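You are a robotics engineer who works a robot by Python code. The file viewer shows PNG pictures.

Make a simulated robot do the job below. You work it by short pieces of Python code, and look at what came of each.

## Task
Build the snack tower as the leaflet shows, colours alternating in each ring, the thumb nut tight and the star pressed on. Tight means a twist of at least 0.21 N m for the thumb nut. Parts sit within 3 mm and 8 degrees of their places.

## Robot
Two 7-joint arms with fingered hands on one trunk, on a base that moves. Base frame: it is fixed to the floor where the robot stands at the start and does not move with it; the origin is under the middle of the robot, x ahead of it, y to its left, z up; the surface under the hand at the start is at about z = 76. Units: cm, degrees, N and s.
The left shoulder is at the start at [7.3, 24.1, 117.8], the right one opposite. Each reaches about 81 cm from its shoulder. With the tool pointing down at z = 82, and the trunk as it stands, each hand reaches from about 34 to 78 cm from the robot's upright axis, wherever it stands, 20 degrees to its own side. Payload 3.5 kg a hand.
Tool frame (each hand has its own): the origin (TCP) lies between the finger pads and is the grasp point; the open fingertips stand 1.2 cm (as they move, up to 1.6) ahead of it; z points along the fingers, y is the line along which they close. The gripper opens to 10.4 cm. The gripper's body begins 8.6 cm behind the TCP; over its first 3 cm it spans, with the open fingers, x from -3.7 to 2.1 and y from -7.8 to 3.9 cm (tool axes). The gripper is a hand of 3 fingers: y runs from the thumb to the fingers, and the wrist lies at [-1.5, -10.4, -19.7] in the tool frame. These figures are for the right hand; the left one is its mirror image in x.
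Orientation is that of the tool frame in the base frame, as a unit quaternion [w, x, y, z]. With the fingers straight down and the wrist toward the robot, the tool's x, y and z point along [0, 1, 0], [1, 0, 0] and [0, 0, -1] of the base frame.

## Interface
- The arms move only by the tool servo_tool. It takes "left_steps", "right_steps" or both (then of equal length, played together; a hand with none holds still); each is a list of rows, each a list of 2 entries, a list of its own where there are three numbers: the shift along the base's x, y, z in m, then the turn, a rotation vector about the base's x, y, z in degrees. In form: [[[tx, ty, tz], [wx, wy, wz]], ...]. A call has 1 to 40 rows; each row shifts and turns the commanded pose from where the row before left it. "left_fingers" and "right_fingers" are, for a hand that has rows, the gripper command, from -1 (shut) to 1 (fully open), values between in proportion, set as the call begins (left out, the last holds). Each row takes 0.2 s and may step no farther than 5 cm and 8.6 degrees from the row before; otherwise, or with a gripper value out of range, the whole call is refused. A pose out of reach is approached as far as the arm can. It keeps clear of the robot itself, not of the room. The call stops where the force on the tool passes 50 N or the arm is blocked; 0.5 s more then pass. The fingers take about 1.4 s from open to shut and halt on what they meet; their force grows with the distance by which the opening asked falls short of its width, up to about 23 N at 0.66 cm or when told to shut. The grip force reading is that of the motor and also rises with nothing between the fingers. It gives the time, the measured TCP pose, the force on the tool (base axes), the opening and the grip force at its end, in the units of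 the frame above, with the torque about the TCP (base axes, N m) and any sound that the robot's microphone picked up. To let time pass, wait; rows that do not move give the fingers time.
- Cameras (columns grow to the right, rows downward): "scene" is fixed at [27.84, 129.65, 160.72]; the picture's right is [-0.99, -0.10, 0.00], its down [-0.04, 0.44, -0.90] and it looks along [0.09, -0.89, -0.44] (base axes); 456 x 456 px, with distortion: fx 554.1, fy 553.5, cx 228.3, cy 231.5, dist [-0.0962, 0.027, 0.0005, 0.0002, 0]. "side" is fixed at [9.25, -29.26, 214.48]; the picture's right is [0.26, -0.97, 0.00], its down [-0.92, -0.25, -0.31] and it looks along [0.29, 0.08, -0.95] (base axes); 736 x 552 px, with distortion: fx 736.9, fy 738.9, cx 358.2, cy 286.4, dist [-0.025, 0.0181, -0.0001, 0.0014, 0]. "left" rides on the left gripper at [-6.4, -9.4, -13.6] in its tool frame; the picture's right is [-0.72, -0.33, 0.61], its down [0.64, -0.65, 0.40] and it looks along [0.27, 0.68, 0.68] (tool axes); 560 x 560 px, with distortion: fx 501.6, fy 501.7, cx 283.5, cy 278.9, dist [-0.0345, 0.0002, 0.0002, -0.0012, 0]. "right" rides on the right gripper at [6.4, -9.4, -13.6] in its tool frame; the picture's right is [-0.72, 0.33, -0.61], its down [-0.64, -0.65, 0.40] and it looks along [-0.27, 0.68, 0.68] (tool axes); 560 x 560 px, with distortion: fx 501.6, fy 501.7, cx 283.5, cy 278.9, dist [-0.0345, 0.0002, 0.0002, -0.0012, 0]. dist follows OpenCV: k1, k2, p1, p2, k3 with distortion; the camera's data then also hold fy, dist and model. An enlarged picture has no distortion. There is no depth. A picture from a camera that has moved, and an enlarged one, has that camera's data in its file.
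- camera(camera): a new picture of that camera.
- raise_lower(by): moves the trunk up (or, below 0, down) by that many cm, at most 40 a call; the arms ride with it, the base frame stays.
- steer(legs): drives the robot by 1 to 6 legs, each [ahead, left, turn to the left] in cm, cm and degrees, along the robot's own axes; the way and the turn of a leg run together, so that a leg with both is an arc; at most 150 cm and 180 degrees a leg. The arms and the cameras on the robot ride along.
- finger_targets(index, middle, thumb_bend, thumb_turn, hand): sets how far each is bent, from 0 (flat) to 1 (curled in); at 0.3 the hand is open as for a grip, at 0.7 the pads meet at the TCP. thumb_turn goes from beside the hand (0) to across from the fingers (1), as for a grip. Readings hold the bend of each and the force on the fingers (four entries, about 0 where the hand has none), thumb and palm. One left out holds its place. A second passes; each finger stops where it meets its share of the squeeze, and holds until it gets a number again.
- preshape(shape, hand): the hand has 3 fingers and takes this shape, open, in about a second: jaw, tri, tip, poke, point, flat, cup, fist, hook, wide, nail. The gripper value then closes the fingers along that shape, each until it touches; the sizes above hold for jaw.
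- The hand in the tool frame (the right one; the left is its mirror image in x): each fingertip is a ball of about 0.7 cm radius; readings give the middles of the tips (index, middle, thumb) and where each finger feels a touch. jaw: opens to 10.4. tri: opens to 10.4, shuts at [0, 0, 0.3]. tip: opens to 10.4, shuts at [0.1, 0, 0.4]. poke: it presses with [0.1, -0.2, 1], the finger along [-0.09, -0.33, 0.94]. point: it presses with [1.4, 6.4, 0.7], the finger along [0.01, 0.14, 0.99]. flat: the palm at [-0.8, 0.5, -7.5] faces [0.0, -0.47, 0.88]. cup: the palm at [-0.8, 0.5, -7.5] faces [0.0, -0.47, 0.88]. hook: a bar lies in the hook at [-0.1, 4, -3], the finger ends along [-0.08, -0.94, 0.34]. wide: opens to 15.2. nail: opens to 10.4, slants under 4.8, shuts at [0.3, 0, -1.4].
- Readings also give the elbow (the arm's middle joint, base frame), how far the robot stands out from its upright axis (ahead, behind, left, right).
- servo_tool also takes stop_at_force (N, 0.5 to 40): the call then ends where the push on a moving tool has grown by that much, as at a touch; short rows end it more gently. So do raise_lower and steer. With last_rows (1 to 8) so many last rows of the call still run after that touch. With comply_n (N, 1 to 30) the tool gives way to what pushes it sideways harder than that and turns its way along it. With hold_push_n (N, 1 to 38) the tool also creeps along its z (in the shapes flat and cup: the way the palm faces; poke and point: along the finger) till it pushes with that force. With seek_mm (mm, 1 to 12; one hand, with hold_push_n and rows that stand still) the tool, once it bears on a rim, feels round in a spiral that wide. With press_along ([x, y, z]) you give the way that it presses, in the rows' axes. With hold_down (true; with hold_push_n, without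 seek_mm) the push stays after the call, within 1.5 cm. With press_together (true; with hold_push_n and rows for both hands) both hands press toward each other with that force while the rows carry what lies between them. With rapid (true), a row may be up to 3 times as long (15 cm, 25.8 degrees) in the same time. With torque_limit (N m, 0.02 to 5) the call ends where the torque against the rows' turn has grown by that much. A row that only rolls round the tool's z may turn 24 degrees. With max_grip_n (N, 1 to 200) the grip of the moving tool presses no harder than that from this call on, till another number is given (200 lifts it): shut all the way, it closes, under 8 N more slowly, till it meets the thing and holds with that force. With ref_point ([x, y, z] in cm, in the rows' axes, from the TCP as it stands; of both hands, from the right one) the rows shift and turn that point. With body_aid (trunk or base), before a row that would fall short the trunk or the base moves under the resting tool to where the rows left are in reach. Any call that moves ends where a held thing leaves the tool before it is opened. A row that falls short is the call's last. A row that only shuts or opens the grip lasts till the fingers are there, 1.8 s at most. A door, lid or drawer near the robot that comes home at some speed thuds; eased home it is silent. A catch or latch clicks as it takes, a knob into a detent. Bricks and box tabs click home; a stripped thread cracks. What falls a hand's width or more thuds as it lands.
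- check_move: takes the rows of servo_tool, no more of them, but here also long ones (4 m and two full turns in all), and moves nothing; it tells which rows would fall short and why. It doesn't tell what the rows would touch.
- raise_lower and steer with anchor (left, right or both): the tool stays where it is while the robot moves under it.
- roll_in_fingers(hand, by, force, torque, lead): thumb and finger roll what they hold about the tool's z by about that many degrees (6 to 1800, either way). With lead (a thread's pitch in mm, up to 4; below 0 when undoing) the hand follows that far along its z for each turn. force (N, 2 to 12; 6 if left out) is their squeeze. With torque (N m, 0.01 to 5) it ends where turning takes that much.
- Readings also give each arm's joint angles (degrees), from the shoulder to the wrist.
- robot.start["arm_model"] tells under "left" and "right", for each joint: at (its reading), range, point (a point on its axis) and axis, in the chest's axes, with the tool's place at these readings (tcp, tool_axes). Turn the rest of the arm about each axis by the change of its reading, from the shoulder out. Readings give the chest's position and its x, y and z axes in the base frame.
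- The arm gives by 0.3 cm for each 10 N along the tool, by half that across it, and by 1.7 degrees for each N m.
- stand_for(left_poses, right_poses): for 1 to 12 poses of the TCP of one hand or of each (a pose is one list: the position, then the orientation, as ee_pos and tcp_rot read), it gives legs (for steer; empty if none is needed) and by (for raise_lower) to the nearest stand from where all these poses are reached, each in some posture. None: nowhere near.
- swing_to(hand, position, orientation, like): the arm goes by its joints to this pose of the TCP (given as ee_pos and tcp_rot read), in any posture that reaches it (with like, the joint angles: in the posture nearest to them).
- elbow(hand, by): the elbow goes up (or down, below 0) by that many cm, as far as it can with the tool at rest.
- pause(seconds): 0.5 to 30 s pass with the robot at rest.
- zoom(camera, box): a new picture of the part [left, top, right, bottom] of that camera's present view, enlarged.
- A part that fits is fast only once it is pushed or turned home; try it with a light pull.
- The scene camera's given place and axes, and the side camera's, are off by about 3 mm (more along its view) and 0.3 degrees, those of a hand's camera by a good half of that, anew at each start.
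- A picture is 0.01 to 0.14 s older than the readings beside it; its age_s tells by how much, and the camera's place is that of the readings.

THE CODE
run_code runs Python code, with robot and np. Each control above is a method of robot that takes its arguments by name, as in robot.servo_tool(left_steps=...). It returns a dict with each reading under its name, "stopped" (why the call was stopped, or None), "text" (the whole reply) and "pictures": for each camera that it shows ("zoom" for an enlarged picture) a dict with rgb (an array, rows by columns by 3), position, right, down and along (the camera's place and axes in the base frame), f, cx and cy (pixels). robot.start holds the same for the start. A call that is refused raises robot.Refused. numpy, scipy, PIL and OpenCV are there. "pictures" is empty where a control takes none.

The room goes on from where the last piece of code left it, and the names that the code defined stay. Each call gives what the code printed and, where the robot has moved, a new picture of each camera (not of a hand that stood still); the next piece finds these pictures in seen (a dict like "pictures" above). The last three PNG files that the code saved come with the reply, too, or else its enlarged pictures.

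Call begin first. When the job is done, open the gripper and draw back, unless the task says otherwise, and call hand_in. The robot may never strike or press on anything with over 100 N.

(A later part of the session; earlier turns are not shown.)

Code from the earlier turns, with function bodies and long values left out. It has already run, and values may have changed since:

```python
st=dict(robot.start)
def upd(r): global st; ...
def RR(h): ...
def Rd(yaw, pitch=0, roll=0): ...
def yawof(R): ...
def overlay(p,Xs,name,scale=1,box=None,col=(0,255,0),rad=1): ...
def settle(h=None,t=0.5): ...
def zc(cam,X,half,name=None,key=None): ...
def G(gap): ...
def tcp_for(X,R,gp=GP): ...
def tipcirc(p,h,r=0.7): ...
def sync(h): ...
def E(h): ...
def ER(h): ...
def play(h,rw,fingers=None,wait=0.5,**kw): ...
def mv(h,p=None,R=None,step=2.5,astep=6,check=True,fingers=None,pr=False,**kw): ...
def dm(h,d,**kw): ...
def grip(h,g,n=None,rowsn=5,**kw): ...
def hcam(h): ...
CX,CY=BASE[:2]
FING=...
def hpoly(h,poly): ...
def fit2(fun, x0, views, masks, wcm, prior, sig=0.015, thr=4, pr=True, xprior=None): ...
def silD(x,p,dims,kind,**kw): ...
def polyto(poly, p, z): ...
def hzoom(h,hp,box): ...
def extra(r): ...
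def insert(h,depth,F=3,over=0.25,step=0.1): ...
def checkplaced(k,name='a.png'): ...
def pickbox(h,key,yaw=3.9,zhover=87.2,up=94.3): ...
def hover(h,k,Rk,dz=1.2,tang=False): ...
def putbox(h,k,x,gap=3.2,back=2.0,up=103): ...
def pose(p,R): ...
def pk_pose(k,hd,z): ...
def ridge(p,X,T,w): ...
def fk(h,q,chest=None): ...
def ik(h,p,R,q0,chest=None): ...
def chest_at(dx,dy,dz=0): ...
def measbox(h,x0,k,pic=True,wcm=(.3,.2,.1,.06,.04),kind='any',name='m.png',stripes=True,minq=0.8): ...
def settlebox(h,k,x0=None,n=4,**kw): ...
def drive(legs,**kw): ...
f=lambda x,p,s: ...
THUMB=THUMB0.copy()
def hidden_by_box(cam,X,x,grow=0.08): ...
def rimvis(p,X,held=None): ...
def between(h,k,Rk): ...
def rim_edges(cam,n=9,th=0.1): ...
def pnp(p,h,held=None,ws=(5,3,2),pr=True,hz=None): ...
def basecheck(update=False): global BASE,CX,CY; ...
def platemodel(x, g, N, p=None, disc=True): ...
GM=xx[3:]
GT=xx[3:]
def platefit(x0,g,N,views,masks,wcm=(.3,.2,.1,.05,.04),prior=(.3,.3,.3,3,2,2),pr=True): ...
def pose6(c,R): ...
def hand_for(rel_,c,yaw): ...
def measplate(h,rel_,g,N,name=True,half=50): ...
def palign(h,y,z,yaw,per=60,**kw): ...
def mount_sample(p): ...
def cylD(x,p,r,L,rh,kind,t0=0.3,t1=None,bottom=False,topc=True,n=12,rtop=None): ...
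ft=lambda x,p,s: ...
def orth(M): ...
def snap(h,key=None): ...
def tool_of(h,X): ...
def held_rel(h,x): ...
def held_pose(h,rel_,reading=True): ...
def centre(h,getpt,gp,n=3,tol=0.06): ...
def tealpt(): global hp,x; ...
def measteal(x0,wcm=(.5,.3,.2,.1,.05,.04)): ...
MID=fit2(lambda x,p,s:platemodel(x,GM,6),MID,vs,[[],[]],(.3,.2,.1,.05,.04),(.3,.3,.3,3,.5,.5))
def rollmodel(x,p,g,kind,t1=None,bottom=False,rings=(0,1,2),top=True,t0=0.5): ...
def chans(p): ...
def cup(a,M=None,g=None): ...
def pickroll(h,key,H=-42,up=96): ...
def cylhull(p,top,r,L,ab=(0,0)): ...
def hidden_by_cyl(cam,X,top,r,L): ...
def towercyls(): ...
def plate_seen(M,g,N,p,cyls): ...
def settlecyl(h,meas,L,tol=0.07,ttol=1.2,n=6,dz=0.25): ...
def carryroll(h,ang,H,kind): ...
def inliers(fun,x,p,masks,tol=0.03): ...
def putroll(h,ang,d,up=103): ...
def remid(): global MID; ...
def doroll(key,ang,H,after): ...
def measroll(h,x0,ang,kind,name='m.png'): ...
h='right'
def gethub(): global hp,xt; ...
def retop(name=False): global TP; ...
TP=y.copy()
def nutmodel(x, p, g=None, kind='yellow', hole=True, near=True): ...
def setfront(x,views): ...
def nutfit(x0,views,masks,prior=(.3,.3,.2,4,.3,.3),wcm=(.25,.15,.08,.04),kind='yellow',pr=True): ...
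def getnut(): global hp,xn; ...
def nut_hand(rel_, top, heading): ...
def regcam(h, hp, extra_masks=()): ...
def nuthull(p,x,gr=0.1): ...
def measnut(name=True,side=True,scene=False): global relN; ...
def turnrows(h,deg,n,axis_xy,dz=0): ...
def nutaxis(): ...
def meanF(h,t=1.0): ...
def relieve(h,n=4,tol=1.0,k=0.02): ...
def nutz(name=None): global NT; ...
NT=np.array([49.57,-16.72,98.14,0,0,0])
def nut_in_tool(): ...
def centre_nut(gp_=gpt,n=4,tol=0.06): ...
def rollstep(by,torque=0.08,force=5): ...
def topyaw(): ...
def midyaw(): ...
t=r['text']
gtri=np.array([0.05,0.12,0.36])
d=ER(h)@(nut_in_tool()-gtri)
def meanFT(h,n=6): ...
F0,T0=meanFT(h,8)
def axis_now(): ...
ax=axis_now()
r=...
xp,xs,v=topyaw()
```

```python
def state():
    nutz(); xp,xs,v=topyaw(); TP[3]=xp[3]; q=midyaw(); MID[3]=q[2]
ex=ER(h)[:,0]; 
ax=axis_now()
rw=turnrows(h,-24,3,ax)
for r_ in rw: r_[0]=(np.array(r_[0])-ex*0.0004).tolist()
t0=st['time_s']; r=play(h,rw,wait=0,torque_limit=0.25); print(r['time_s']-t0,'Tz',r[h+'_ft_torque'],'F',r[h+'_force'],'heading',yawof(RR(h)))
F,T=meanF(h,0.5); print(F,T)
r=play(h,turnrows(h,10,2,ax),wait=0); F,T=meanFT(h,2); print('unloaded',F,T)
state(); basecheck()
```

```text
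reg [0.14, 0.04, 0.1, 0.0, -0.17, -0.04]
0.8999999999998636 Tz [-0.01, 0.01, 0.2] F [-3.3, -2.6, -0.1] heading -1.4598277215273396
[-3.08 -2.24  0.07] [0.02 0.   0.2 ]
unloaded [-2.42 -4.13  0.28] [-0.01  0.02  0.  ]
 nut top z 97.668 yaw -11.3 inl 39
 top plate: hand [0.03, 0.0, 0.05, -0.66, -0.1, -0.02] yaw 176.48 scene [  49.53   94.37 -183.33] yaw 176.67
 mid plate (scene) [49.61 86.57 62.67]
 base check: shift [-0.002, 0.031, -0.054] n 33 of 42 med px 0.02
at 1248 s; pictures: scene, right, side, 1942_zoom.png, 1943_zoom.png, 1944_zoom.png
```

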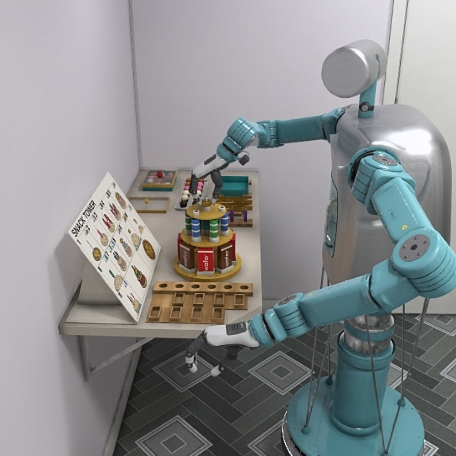

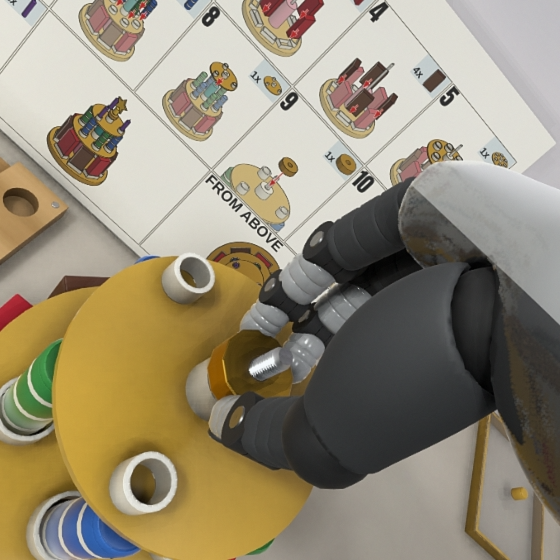

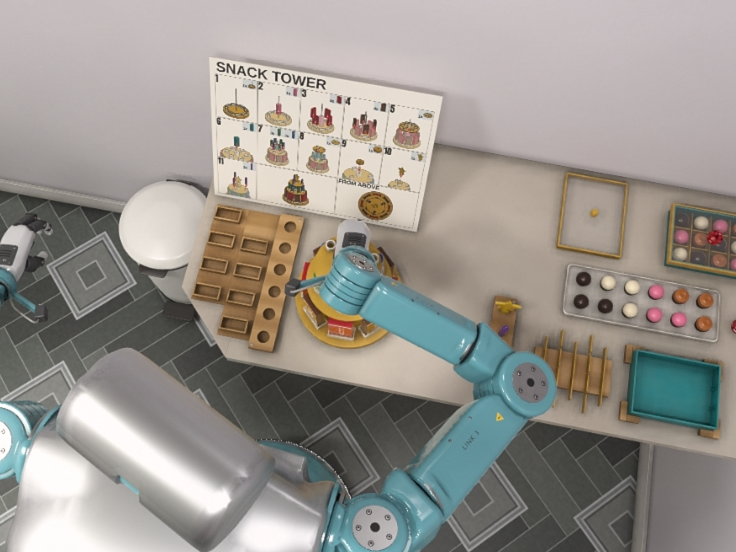

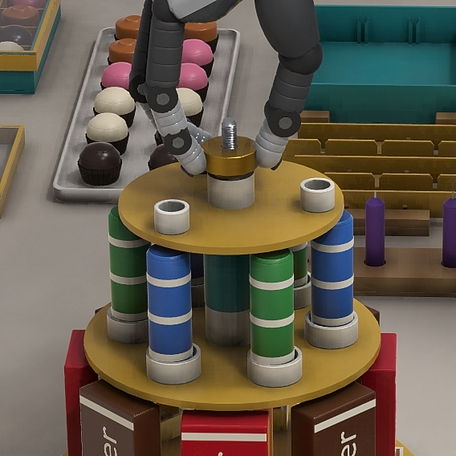

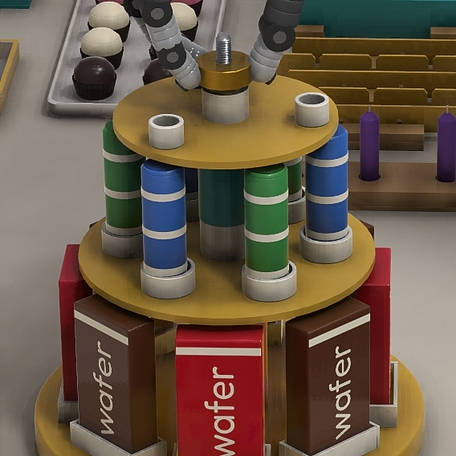

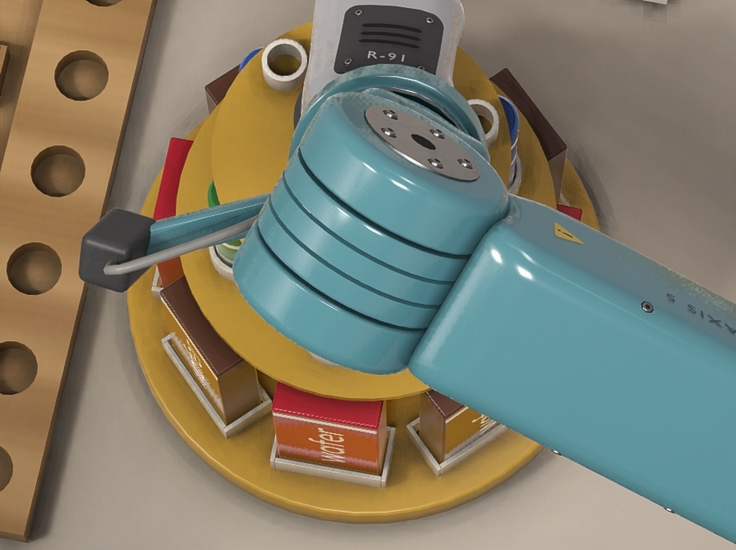

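```python
def regrip(heading,N=20):
    grip(h,G(4.0),None,4)
    if abs(yawof(ER(h))-heading)>1:
        c=np.array([49.57,-16.72,NT[2]-0.52]); R=Rd(heading); 
        rw=turnrows(h,heading-yawof(ER(h)),int(np.ceil(abs(heading-yawof(ER(h)))/7)),axis_now()); play(h,rw)
    centre_nut(gtri,n=4,tol=0.07)
    grip(h,G(3.1),None,2); grip(h,-1,8,5); relieve(h); grip(h,-1,N,6); relieve(h)
regrip(0)
ax=axis_now()
for i in range(14):
    r=play(h,turnrows(h,4,2,ax),wait=0); F,T=meanFT(h,3)
    if np.linalg.norm(F[:2])>2.5: dm(h,[*np.clip(0.02*F[:2],-.1,.1),0],check=False,wait=0); ax=ax+np.clip(0.02*F[:2],-.1,.1)
    q=midyaw(); MID[3]=q[2]
    print('heading %.1f'%yawof(RR(h)),'Tz %.3f'%T[2],'F',F)
    if q[2]>66.0: break
    if i%3==2: xp,xs,v=topyaw(); TP[3]=xp[3]
state(); basecheck()
```

```text
gap 3.83 grip 0.0 ff [0.1, 0.1, 0.1, 0.1, 0.1, 0.0] tips [[0.9, 2.72, 0.49], [-0.89, 2.73, 0.36], [0.05, -2.85, 0.31]] F [-0.3, 0.7, 0.5]
  reg [0.05, -0.01, -0.03, 0.13, -0.18, 0.02]
  reg [0.11, 0.08, -0.06, 0.17, -0.05, 0.01]
 err (tool) [ 0.15 -0.08  0.04]
  reg [0.03, -0.01, -0.0, 0.15, -0.07, 0.07]
 err (tool) [ 0.05  0.03 -0.06]
gap 2.97 grip 0.0 ff [0.0, 0.0, 0.0, 0.0, 0.0, 0.0] tips [[0.91, 2.34, 0.39], [-0.89, 2.32, 0.5], [0.1, -2.45, 0.28]] F [0.6, -0.4, 0.3]
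gap 2.01 grip 7.9 ff [4.6, 2.7, 0.1, 0.0, 7.6, 0.1] tips [[0.95, 1.82, 0.41], [-0.73, 1.72, 0.43], [-0.03, -1.8, 0.31]] F [-0.7, -0.8, -0.1]
  F [-0.42  0.2  -0.08] T [ 0.02  0.02 -0.02]
gap 1.9 grip 20.3 ff [10.6, 7.3, 0.1, 0.0, 17.9, 0.0] tips [[0.95, 1.82, 0.41], [-0.91, 1.61, 0.28], [-0.11, -1.81, 0.35]] F [-0.1, -0.6, 0.8]
  F [-0.86 -1.21 -0.14] T [-0.04  0.03 -0.04]
  reg [0.03, -0.01, 0.0, 0.2, -0.12, 0.01]
 mid plate (scene) [49.61 86.57 62.88]
heading 3.8 Tz -0.107 F [-0.41 -2.41 -0.38]
 mid plate (scene) [49.61 86.57 63.41]
heading 7.7 Tz -0.160 F [-0.27 -3.82 -0.24]
 mid plate (scene) [49.62 86.57 63.91]
heading 11.8 Tz -0.163 F [-0.27 -1.81 -0.38]
 top plate: hand [0.07, -0.12, 0.04, 1.83, -0.21, -0.03] yaw 178.30 scene [  49.54   94.37 -181.68] yaw 178.32
 mid plate (scene) [49.62 86.57 64.31]
heading 15.8 Tz -0.133 F [-0.69  0.71  0.2 ]
 mid plate (scene) [49.62 86.57 64.76]
heading 19.8 Tz -0.173 F [-0.32 -0.16  0.  ]
 mid plate (scene) [49.61 86.57 65.1 ]
heading 23.8 Tz -0.163 F [-0.16  0.39  0.1 ]
 top plate: hand [0.1, 0.05, 0.14, 1.48, -0.2, 0.02] yaw 179.78 scene [  49.53   94.37 -180.31] yaw 179.69
 mid plate (scene) [49.62 86.57 65.57]
heading 28.0 Tz -0.163 F [-0.69  1.21 -0.2 ]
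 mid plate (scene) [49.62 86.57 65.92]
heading 31.7 Tz -0.117 F [-0.37  0.53 -0.38]
 mid plate (scene) [49.62 86.57 66.27]
heading 35.8 Tz -0.143 F [-0.15  0.74 -0.25]
 nut top z 97.671 yaw 16.7 inl 32
 top plate: hand [0.05, 0.04, 0.07, 1.21, -0.15, 0.14] yaw 180.99 scene [  49.54   94.38 -178.95] yaw 181.05
 mid plate (scene) [49.62 86.57 66.3 ]
 base check: shift [0.0, 0.035, -0.003] n 37 of 42 med px 0.05
at 1283 s; pictures: scene, right, side, 2023_zoom.png, 2024_zoom.png, 2025_zoom.png
```

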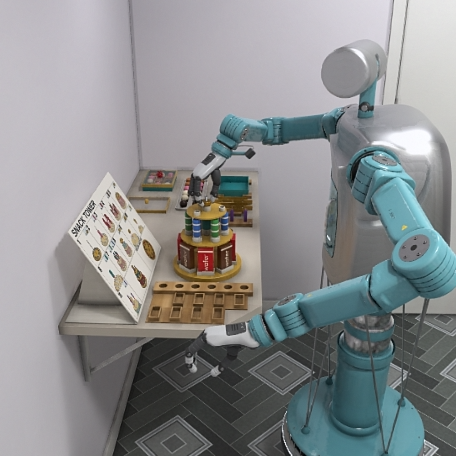

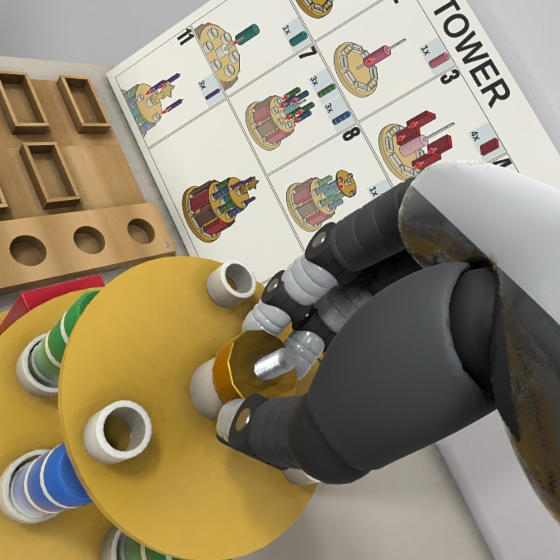

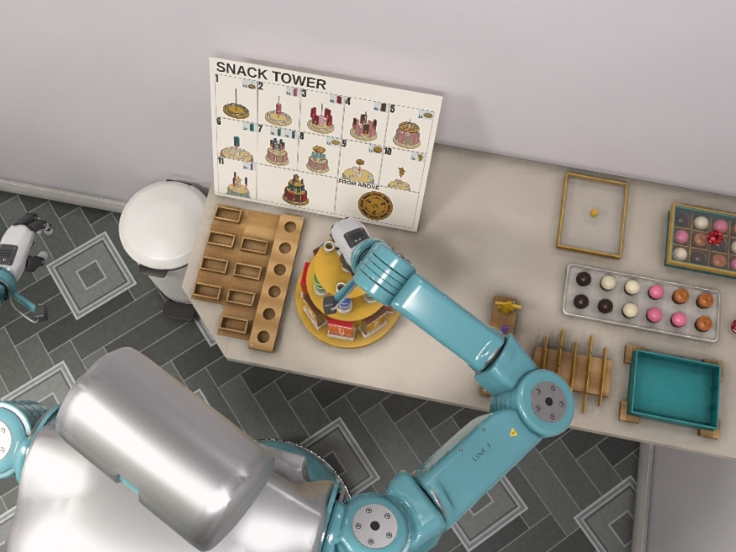

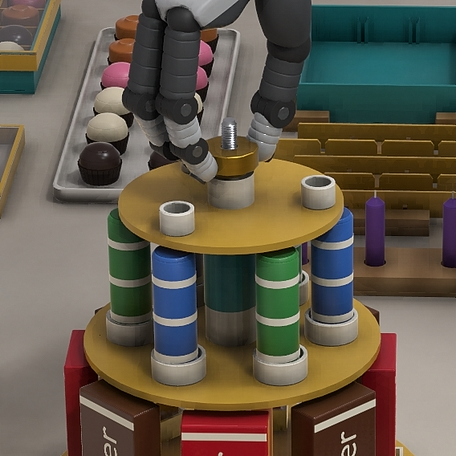

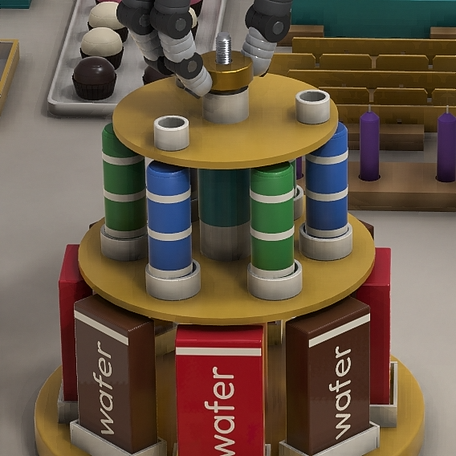

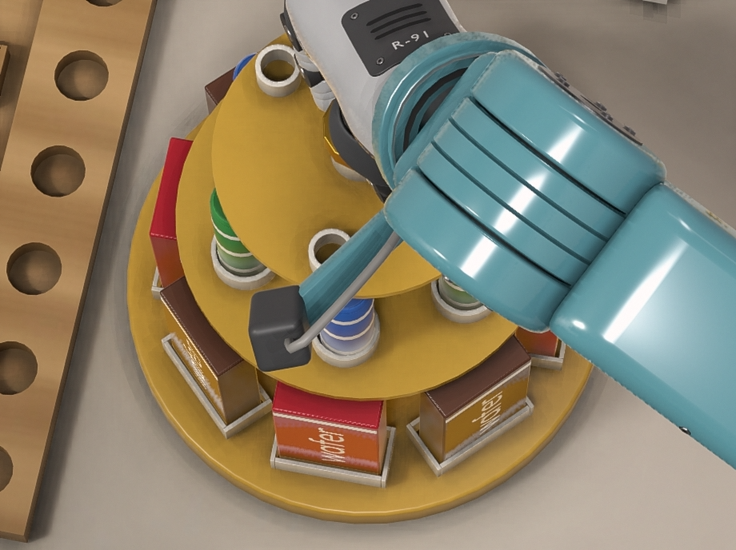

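```python
ax=axis_now()
r=play(h,turnrows(h,44,6,ax),wait=0); print(r[h+'_ft_torque'],r[h+'_force'])
regrip(10,14); state()
ax=axis_now()
for i in range(22):
    r=play(h,turnrows(h,3,6,ax),wait=0); F,T=meanFT(h,3)
    if np.linalg.norm(F[:2])>2: dm(h,[*np.clip(0.02*F[:2],-.1,.1),0],check=False,wait=0); ax=ax+np.clip(0.02*F[:2],-.1,.1)
    print('heading %.1f'%yawof(RR(h)),'Tz %.3f'%T[2],'F',F)
    if i%2==1:
        xp,xs,v=topyaw(); TP[3]=xp[3]; q=midyaw(); MID[3]=q[2]
        if TP[3]%360>187.3 or q[2]>67.3: break
state(); basecheck()
```

```text
reg [0.05, 0.04, 0.07, 0.0, -0.16, 0.14]
[0.04, 0.03, -0.05] [-2.7, 2.3, -0.9]
gap 3.75 grip 0.0 ff [0.1, 0.0, 0.0, 0.0, 0.0, 0.1] tips [[0.95, 2.71, 0.49], [-0.86, 2.72, 0.42], [0.06, -2.83, 0.24]] F [0.0, -0.2, -0.4]
  reg [0.19, 0.13, 0.07, 0.52, -0.12, -0.12]
  reg [0.04, -0.06, -0.03, 0.67, -0.1, 0.1]
 err (tool) [ 0.13  0.19 -0.03]
  reg [0.13, -0.08, 0.07, 0.54, -0.15, -0.01]
 err (tool) [ 0.03  0.08 -0.02]
  reg [0.05, -0.02, -0.04, 0.62, -0.17, 0.07]
 err (tool) [ 0.04 -0.02 -0.03]
gap 3.09 grip 0.2 ff [0.1, 0.1, 0.1, 0.0, 0.1, 0.1] tips [[0.93, 2.25, 0.41], [-0.91, 2.3, 0.46], [-0.06, -2.36, 0.3]] F [-0.6, -0.1, 0.1]
gap 2.34 grip 7.9 ff [4.1, 3.2, 0.0, 0.0, 8.3, 0.0] tips [[0.88, 1.8, 0.41], [-0.94, 1.74, 0.45], [0.02, -1.98, 0.35]] F [-0.5, 1.2, -0.8]
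  F [-0.25 -2.86 -0.56] T [-0.03  0.01  0.  ]
gap 2.04 grip 14.0 ff [5.4, 6.4, 0.0, 0.1, 12.2, 0.0] tips [[0.86, 1.75, 0.49], [-0.88, 1.66, 0.31], [0.04, -1.85, 0.27]] F [-0.4, -1.3, -1.0]
  F [-0.27 -0.83 -0.79] T [-0.02  0.    0.01]
 nut top z 97.684 yaw 5.5 inl 37
 top plate: hand [0.05, -0.02, -0.04, 0.63, -0.16, 0.07] yaw 181.62 scene [  49.54   94.39 -178.41] yaw 181.59
 mid plate (scene) [49.62 86.58 66.51]
  reg [0.05, -0.02, -0.04, -0.01, -0.12, 0.1]
heading 12.8 Tz -0.027 F [-0.6   0.27 -0.75]
heading 15.7 Tz -0.070 F [-0.56  2.51 -0.65]
 top plate: hand [0.02, 0.04, -0.01, 0.49, -0.18, 0.05] yaw 182.11 scene [  49.54   94.39 -177.79] yaw 182.21
 mid plate (scene) [49.62 86.58 66.76]
heading 18.8 Tz -0.050 F [-0.46  3.01 -1.18]
heading 21.8 Tz -0.053 F [-0.41  0.2  -0.15]
 top plate: hand [0.21, -0.03, 0.07, 0.39, -0.16, 0.11] yaw 182.50 scene [  49.54   94.39 -177.46] yaw 182.54
 mid plate (scene) [49.62 86.58 67.08]
heading 24.7 Tz -0.030 F [-0.3   2.34  0.09]
heading 27.7 Tz -0.053 F [ 1.59 -2.22 -0.17]
 top plate: hand [0.14, 0.01, -0.04, 0.36, -0.19, -0.07] yaw 182.86 scene [  49.54   94.39 -177.05] yaw 182.95
 mid plate (scene) [49.62 86.58 67.35]
 nut top z 97.689 yaw -7.4 inl 32
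 top plate: hand [0.14, 0.01, -0.04, 0.0, -0.19, -0.07] yaw 182.86 scene [  49.54   94.39 -177.04] yaw 182.96
 mid plate (scene) [49.62 86.58 67.32]
 base check: shift [0.003, 0.034, 0.036] n 34 of 42 med px 0.02
at 1326 s; pictures: scene, right, side, 2106_zoom.png, 2107_zoom.png, 2108_zoom.png
```

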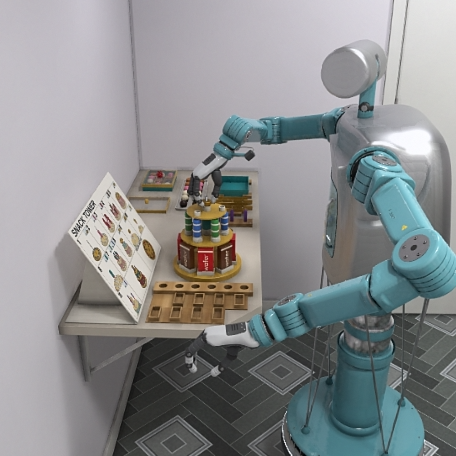

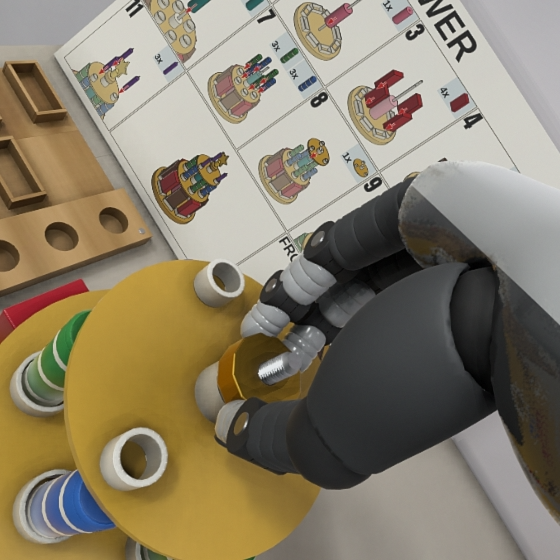

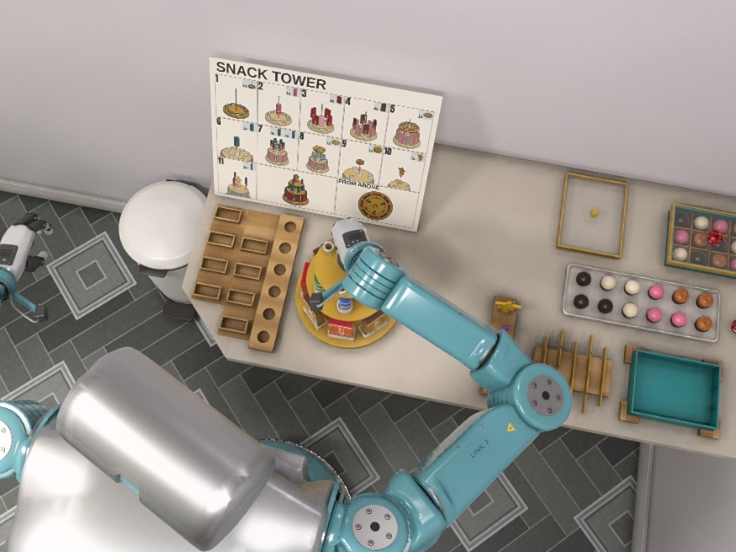

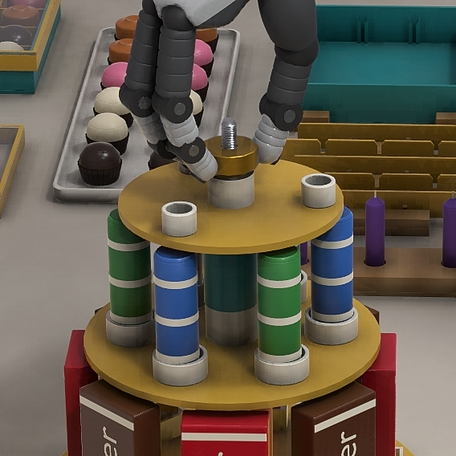

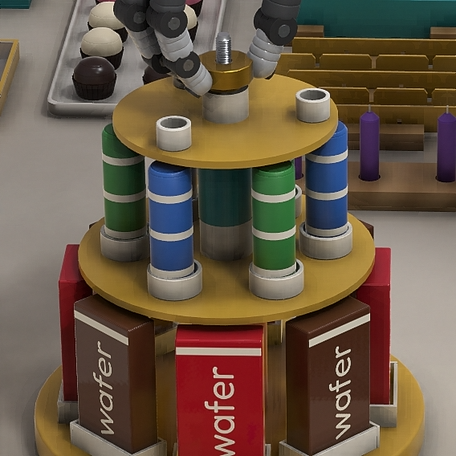

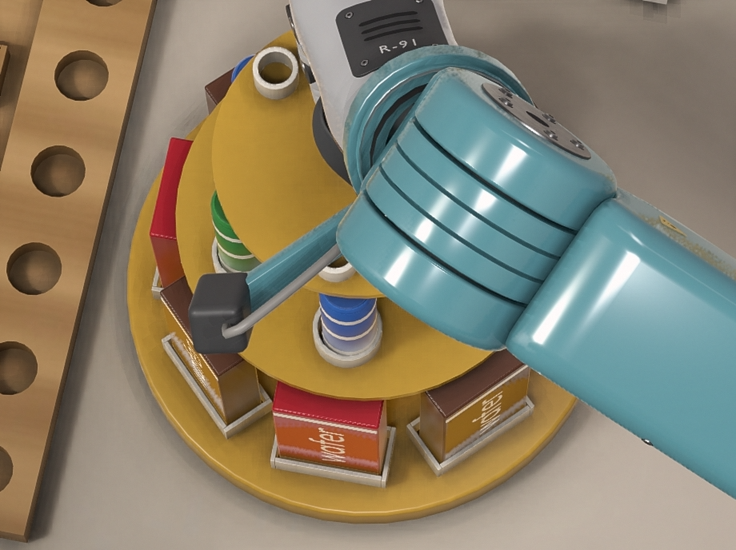

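```python
ax=axis_now()
r=play(h,turnrows(h,56,8,ax),wait=0); print(r[h+'_ft_torque'],r[h+'_force'])
grip(h,G(4.0),200,4); state()
r=dm(h,[0,0,3.8],step=0.6,stop_at_force=3); assert not r['stopped']
a0=(TP[3]%360)+120; c=cup(a0,TP,GT); print(a0,c)
Rg=Rd(a0+90-360+2); gpc=np.array([0,-0.4,0.32])
pg=tcp_for([c[0],c[1],95.62],Rg,gpc)
mv(h,pg+[0,0,5.5],Rg,fingers=G(3.6)); mv(h,pg+[0,0,1.8],step=1)
hp0=hcam(h); hp=regcam(h,hp0,[nuthull(hp0,NT,0.25)]); e=tool_of(h,[c[0],c[1],95.62])-gpc; print(e)
overlay(hp,np.concatenate([platemodel(TP,GT,3)[0],tipcirc(hp,h)]),'a.png',1.5,rad=.8)
```

```text
reg [0.14, 0.01, -0.04, 0.01, -0.21, -0.1]
[0.0, -0.02, -0.01] [-0.2, 2.7, -1.1]
gap 3.88 grip 0.0 ff [0.0, 0.0, 0.1, 0.0, 0.0, 0.0] tips [[0.9, 2.7, 0.42], [-0.86, 2.7, 0.36], [0.03, -2.87, 0.3]] F [-0.1, 0.9, -0.4]
 nut top z 97.717 yaw -9.5 inl 19
 top plate: hand [0.04, -0.01, 0.12, 0.0, -0.14, -0.07] yaw 182.86 scene [  49.54   94.41 -176.97] yaw 183.03
 mid plate (scene) [49.62 86.58 67.38]
302.86043053690946 [ 51.95 -20.47  95.88]
  reg [0.21, 0.05, 0.0, 0.02, -0.09, 0.02]
[-0.19  0.15  1.68]
at 1337 s; pictures: scene, right, side, a.png
```

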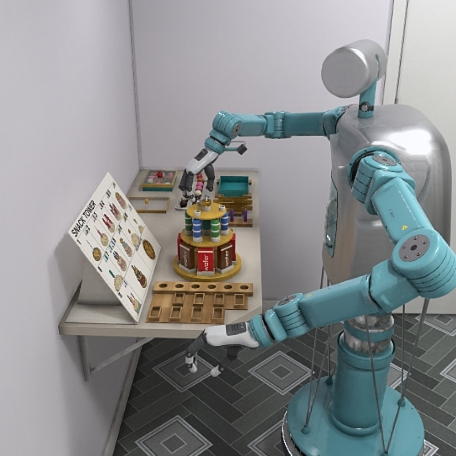

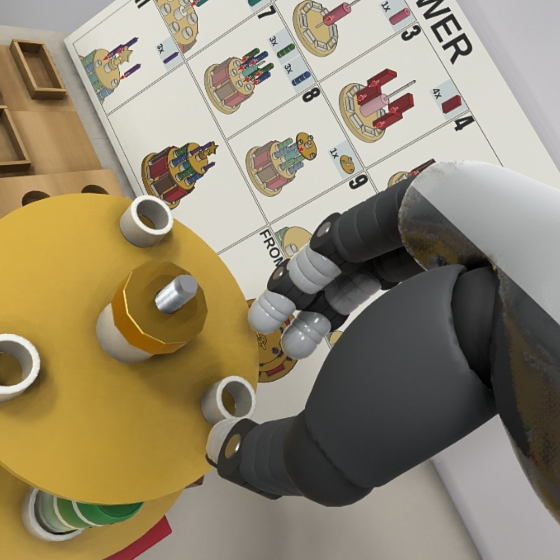

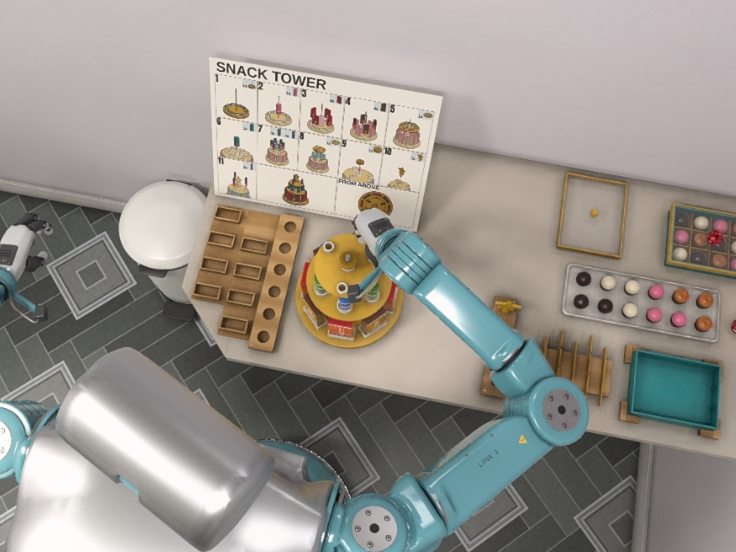

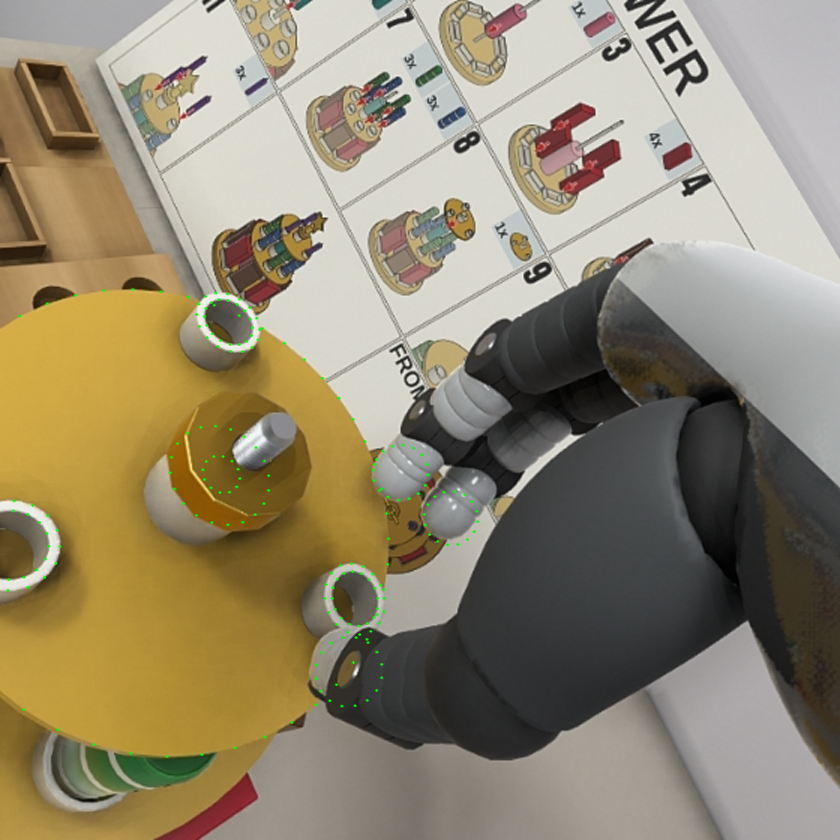

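```python
r=dm(h,ER(h)@e,step=0.3,stop_at_force=2.5,check=False); assert not r['stopped']
ey=ER(h)[:,1].copy(); ey[2]=0
dm(h,ey*0.35,step=0.12,check=False)
for i in range(14):
    hp=hcam(h); xp=platefit(TP,GT,3,[hp],[[hpoly(h,THUMB),hpoly(h,FING),nuthull(hp,NT,0.25)]],prior=(.3,.3,.3,3,.4,.4),pr=False); TP[3]=xp[3]
    print(i,'yaw %.2f'%(TP[3]%360),'F',st['right_force'])
    if TP[3]%360>187.6: break
    dm(h,ey*0.1,step=0.05,check=False)
dm(h,-ey*0.4,step=0.2,check=False); r=dm(h,[0,0,5.2],step=0.6,stop_at_force=3); assert not r['stopped']
state()
```

```text
0 yaw 182.97 F [0.6, 0.7, -0.4]
1 yaw 182.93 F [-0.8, 0.5, 0.1]
2 yaw 183.90 F [-0.1, 0.1, 0.4]
3 yaw 185.22 F [-0.9, 0.2, 0.8]
4 yaw 186.24 F [-0.2, 0.2, -0.4]
5 yaw 186.20 F [0.4, 0.2, 0.5]
6 yaw 187.73 F [-0.1, -0.1, 0.4]
 nut top z 97.712 yaw -10.7 inl 38
 top plate: hand [0.08, 0.0, 0.07, -0.14, -0.1, 0.09] yaw 187.59 scene [  49.62   94.41 -172.37] yaw 187.63
 mid plate (scene) [49.62 86.58 67.36]
at 1351 s; pictures: scene, right, side, 2157_zoom.png, 2159_zoom.png, 2160_zoom.png
```

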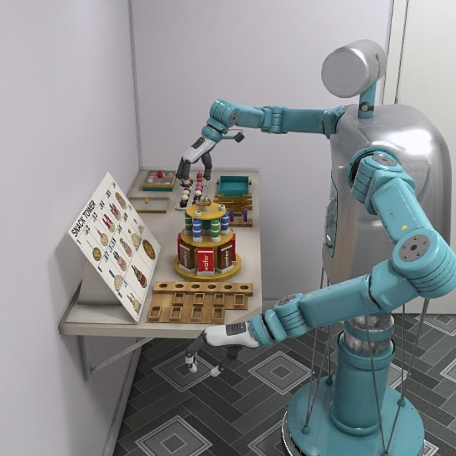

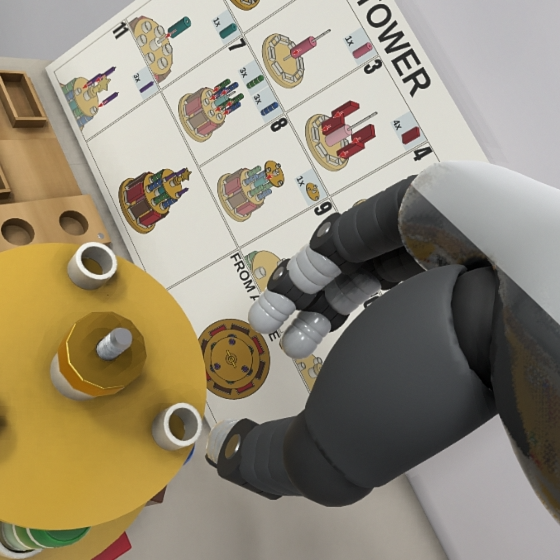

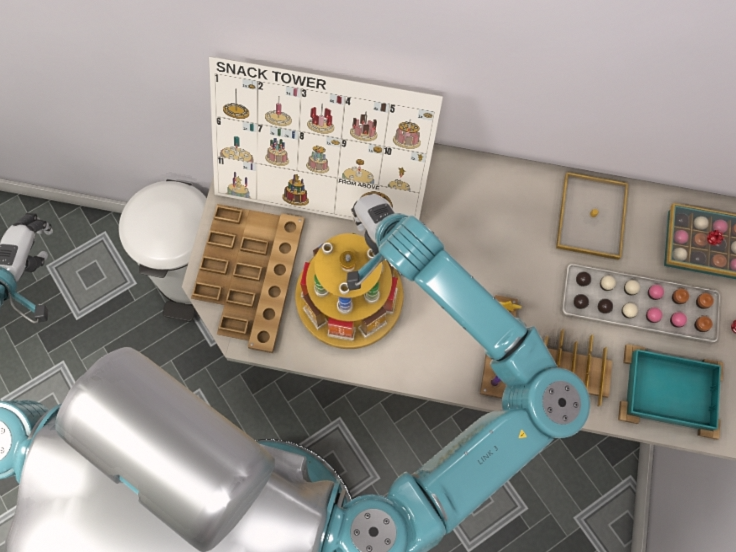

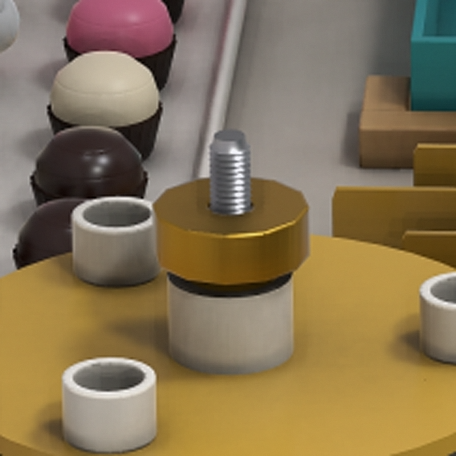

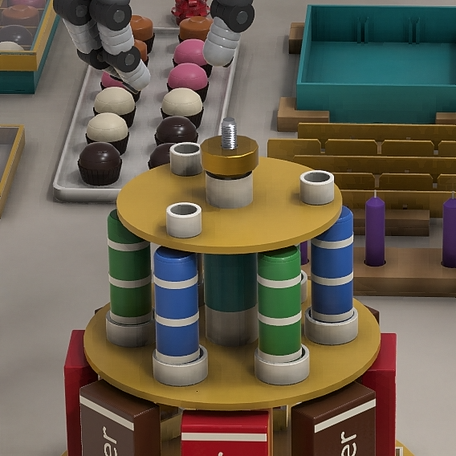

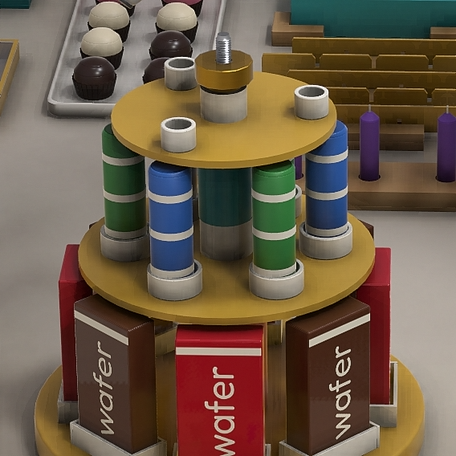

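```python
mv(h,[CX,CY,101.5],Rd(80),fingers=G(4.0)); retop()
d=ER(h)@(nut_in_tool()-gtri); r=dm(h,d+[0,0,0.1],step=0.4,stop_at_force=3); assert not r['stopped']
def stroke(deg,N=20,lim=0.34):
    ax=axis_now(); t0=st['time_s']
    r=play(h,turnrows(h,-deg,int(np.ceil(deg/7.9)),ax),wait=0,torque_limit=lim)
    T1=r[h+'_ft_torque'][2]; F1=r[h+'_force']; F,T=meanF(h,0.5); print('STROKE Tz %.2f %.2f'%(T1,T[2]),'F',F1,F,'heading %.1f'%yawof(RR(h)),'dt %.1f'%(st['time_s']-t0),'grip',st['right_gripper_force'])
    r=play(h,turnrows(h,min(10,max(2,T1*40)),2,ax),wait=0)
    grip(h,G(4.0),None,4); state(); return (T1+T[2])/2
for k in range(2):
    regrip(80); Tq=stroke(70)
basecheck()
```

```text
fit [49.61, -16.69, 94.41, -172.44, 0.0, -0.03] sd [0.0, 0.0, 0.0, 0.04, 0.03, 0.04] med mm 0.10 [89, 145]
  reg [0.03, 0.07, 0.1, 0.04, -0.1, -0.03]
gap 4.05 grip 0.0 ff [0.0, 0.0, 0.0, 0.1, 0.1, 0.0] tips [[0.91, 2.71, 0.42], [-0.9, 2.71, 0.47], [-0.03, -2.81, 0.3]] F [-0.2, 0.3, 0.1]
  reg [-0.02, 0.02, -0.0, -0.03, -0.19, 0.01]
 err (tool) [0.06 0.04 0.15]
  reg [0.06, 0.06, 0.13, -0.04, -0.22, -0.1]
 err (tool) [0.01 0.05 0.03]
gap 3.07 grip 0.1 ff [0.0, 0.0, 0.0, 0.1, 0.0, 0.0] tips [[0.83, 2.38, 0.38], [-0.84, 2.26, 0.35], [-0.03, -2.43, 0.3]] F [-0.6, 0.5, -0.4]
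gap 2.42 grip 6.4 ff [2.1, 3.4, 0.1, 0.0, 5.1, 0.0] tips [[0.91, 1.86, 0.42], [-0.92, 1.8, 0.43], [-0.04, -1.93, 0.32]] F [-1.0, 1.0, 0.5]
  F [-0.45  0.65 -0.08] T [0.01 0.01 0.  ]
gap 2.14 grip 18.7 ff [7.2, 8.0, 0.2, 0.1, 16.3, 0.1] tips [[0.88, 1.77, 0.38], [-0.98, 1.78, 0.42], [0.01, -1.83, 0.38]] F [-0.3, -0.1, 1.0]
  F [-0.7  -0.5  -0.04] T [ 0.03  0.04 -0.02]
  reg [0.07, 0.07, 0.12, -0.06, -0.19, -0.15]
STROKE Tz 0.06 0.06 F [-0.5, -2.1, -0.7] [-0.77 -2.4  -0.11] heading 9.8 dt 3.2 grip 19.8
gap 3.96 grip 0.1 ff [0.0, 0.0, 0.0, 0.0, 0.0, 0.0] tips [[0.88, 2.72, 0.45], [-0.89, 2.71, 0.48], [0.05, -2.81, 0.34]] F [0.0, 0.3, 0.1]
 nut top z 97.690 yaw 14.4 inl 40
 top plate: hand [0.06, -0.08, 0.05, -0.81, -0.07, 0.18] yaw 186.75 scene [  49.62   94.39 -173.12] yaw 186.88
 mid plate (scene) [49.62 86.58 67.21]
gap 3.96 grip 0.1 ff [0.1, 0.0, 0.0, 0.1, 0.0, 0.0] tips [[0.88, 2.72, 0.45], [-0.89, 2.71, 0.48], [0.05, -2.81, 0.34]] F [0.1, -2.2, 0.4]
  reg [0.06, -0.08, 0.05, -0.0, -0.04, 0.17]
  reg [0.01, -0.03, -0.03, -0.06, -0.22, -0.0]
 err (tool) [-0.16  0.11  0.11]
  reg [0.07, 0.06, -0.06, -0.19, -0.19, 0.02]
 err (tool) [-0.01  0.06 -0.02]
gap 3.26 grip 0.1 ff [0.0, 0.0, 0.0, 0.0, 0.0, 0.1] tips [[0.87, 2.22, 0.47], [-0.93, 2.33, 0.4], [0.06, -2.26, 0.28]] F [-0.5, 0.3, 0.1]
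gap 2.2 grip 8.2 ff [3.7, 3.1, 0.0, 0.0, 6.0, 0.0] tips [[0.85, 1.82, 0.37], [-0.94, 1.64, 0.42], [0.02, -1.88, 0.32]] F [1.7, 0.9, 1.3]
  F [0.27 0.55 0.64] T [0.04 0.03 0.02]
gap 2.02 grip 20.4 ff [10.7, 9.3, 0.0, 0.0, 18.5, 0.0] tips [[0.85, 1.68, 0.42], [-0.82, 1.61, 0.45], [-0.03, -1.82, 0.3]] F [0.7, 0.1, -0.6]
  F [0.62 0.02 0.43] T [-0.03 -0.03  0.04]
  reg [0.2, -0.0, 0.1, -0.04, -0.16, -0.12]
STROKE Tz 0.18 0.17 F [2.3, -2.1, 0.5] [ 2.15 -1.09  0.4 ] heading 10.1 dt 2.7 grip 19.9
gap 4.03 grip 0.1 ff [0.0, 0.0, 0.0, 0.0, 0.0, 0.0] tips [[0.87, 2.69, 0.47], [-0.85, 2.73, 0.38], [0.0, -2.8, 0.35]] F [-0.3, -0.3, -0.1]
 nut top z 97.670 yaw 10.9 inl 40
 top plate: hand [0.06, -0.12, -0.05, -1.5, -0.2, 0.13] yaw 185.25 scene [  49.62   94.38 -174.6 ] yaw 185.40
 mid plate (scene) [49.61 86.57 66.66]
 base check: shift [0.0, 0.033, 0.012] n 32 of 42 med px 0.05
at 1393 s; pictures: scene, right, side, 2226_zoom.png, 2227_zoom.png, 2228_zoom.png
```

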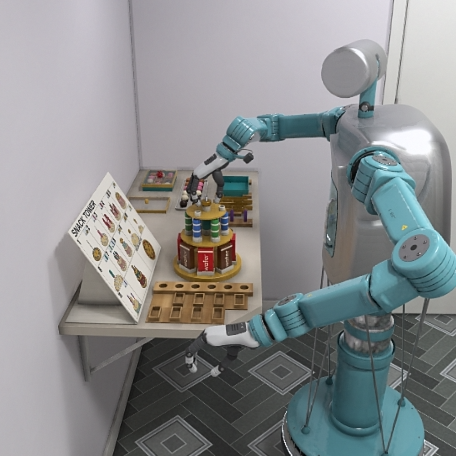

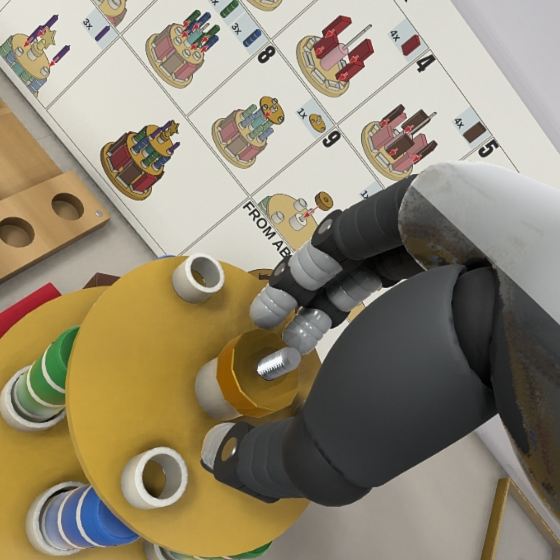

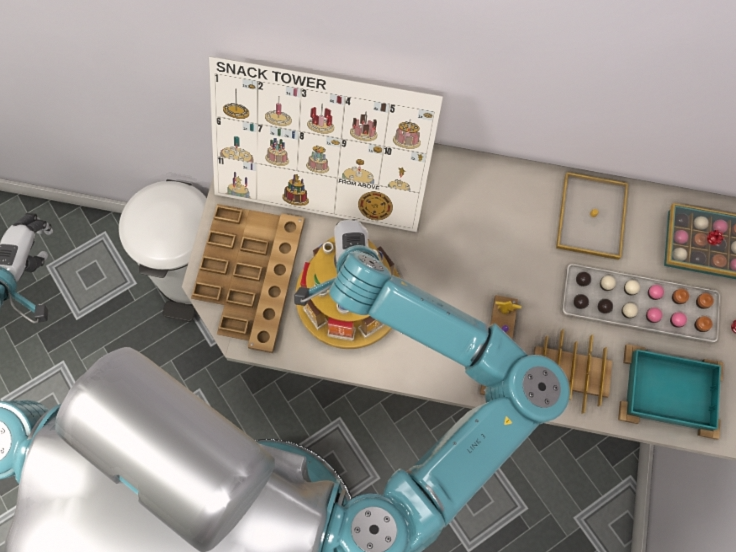

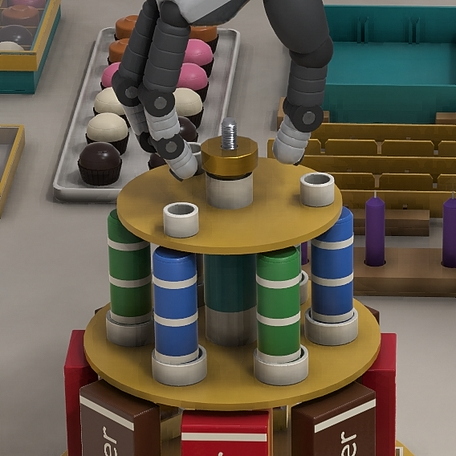

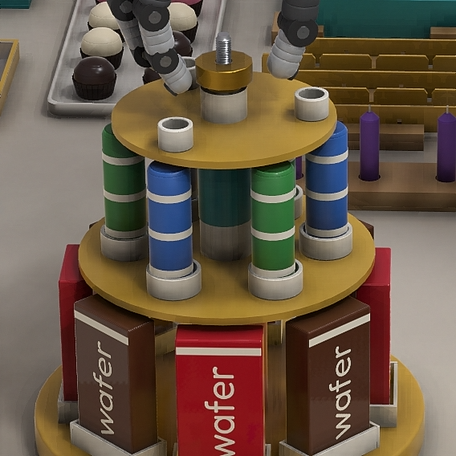

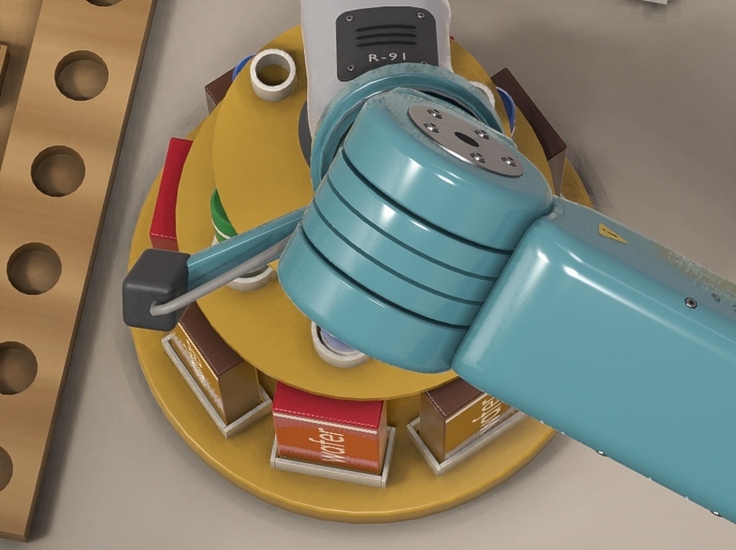

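```python
regrip(80); Tq=stroke(70,lim=0.38); basecheck()
```

```text
gap 4.03 grip 0.0 ff [0.0, 0.0, 0.0, 0.0, 0.0, 0.0] tips [[0.87, 2.69, 0.47], [-0.85, 2.73, 0.38], [0.0, -2.8, 0.35]] F [0.3, 0.3, 0.6]
  reg [0.06, -0.12, -0.05, -0.0, -0.18, 0.15]
  reg [-0.08, 0.15, -0.05, 0.01, -0.15, -0.05]
 err (tool) [0.13 0.17 0.07]
  reg [0.01, -0.06, 0.13, -0.05, -0.2, -0.04]
 err (tool) [ 0.    0.05 -0.07]
gap 3.02 grip 0.1 ff [0.0, 0.1, 0.1, 0.0, 0.0, 0.0] tips [[0.77, 2.13, 0.36], [-0.87, 2.29, 0.42], [-0.01, -2.39, 0.29]] F [1.1, -0.3, -0.4]
gap 2.07 grip 7.8 ff [5.0, 3.7, 0.0, 0.0, 6.9, 0.0] tips [[0.91, 1.82, 0.41], [-0.8, 1.71, 0.43], [0.07, -1.85, 0.19]] F [0.4, 1.4, 0.5]
  F [0.64 1.16 0.16] T [ 0.04 -0.03  0.  ]
gap 1.97 grip 20.2 ff [12.2, 9.9, 0.1, 0.0, 18.4, 0.0] tips [[0.91, 1.82, 0.41], [-0.88, 1.79, 0.42], [0.11, -1.79, 0.4]] F [0.1, 1.0, 1.2]
  F [-0.27  0.61 -0.08] T [-0.01  0.04  0.03]
  reg [0.02, -0.07, 0.12, -0.06, -0.15, -0.08]
STROKE Tz 0.26 0.29 F [-1.1, -5.0, 0.0] [ 0.24 -4.5  -0.25] heading 10.4 dt 3.2 grip 20.0
gap 3.99 grip 0.0 ff [0.0, 0.1, 0.0, 0.0, 0.0, 0.0] tips [[0.87, 2.65, 0.37], [-0.9, 2.7, 0.47], [0.02, -2.82, 0.31]] F [0.8, 0.7, -0.2]
 nut top z 97.654 yaw 19.6 inl 40
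 top plate: hand [0.05, -0.04, 0.07, -1.89, -0.11, 0.12] yaw 183.36 scene [  49.6    94.37 -176.57] yaw 183.43
 mid plate (scene) [49.6  86.56 65.52]
 base check: shift [-0.011, 0.043, -0.087] n 32 of 42 med px 0.03
at 1416 s; pictures: scene, right, side, 2264_zoom.png, 2265_zoom.png, 2266_zoom.png
```

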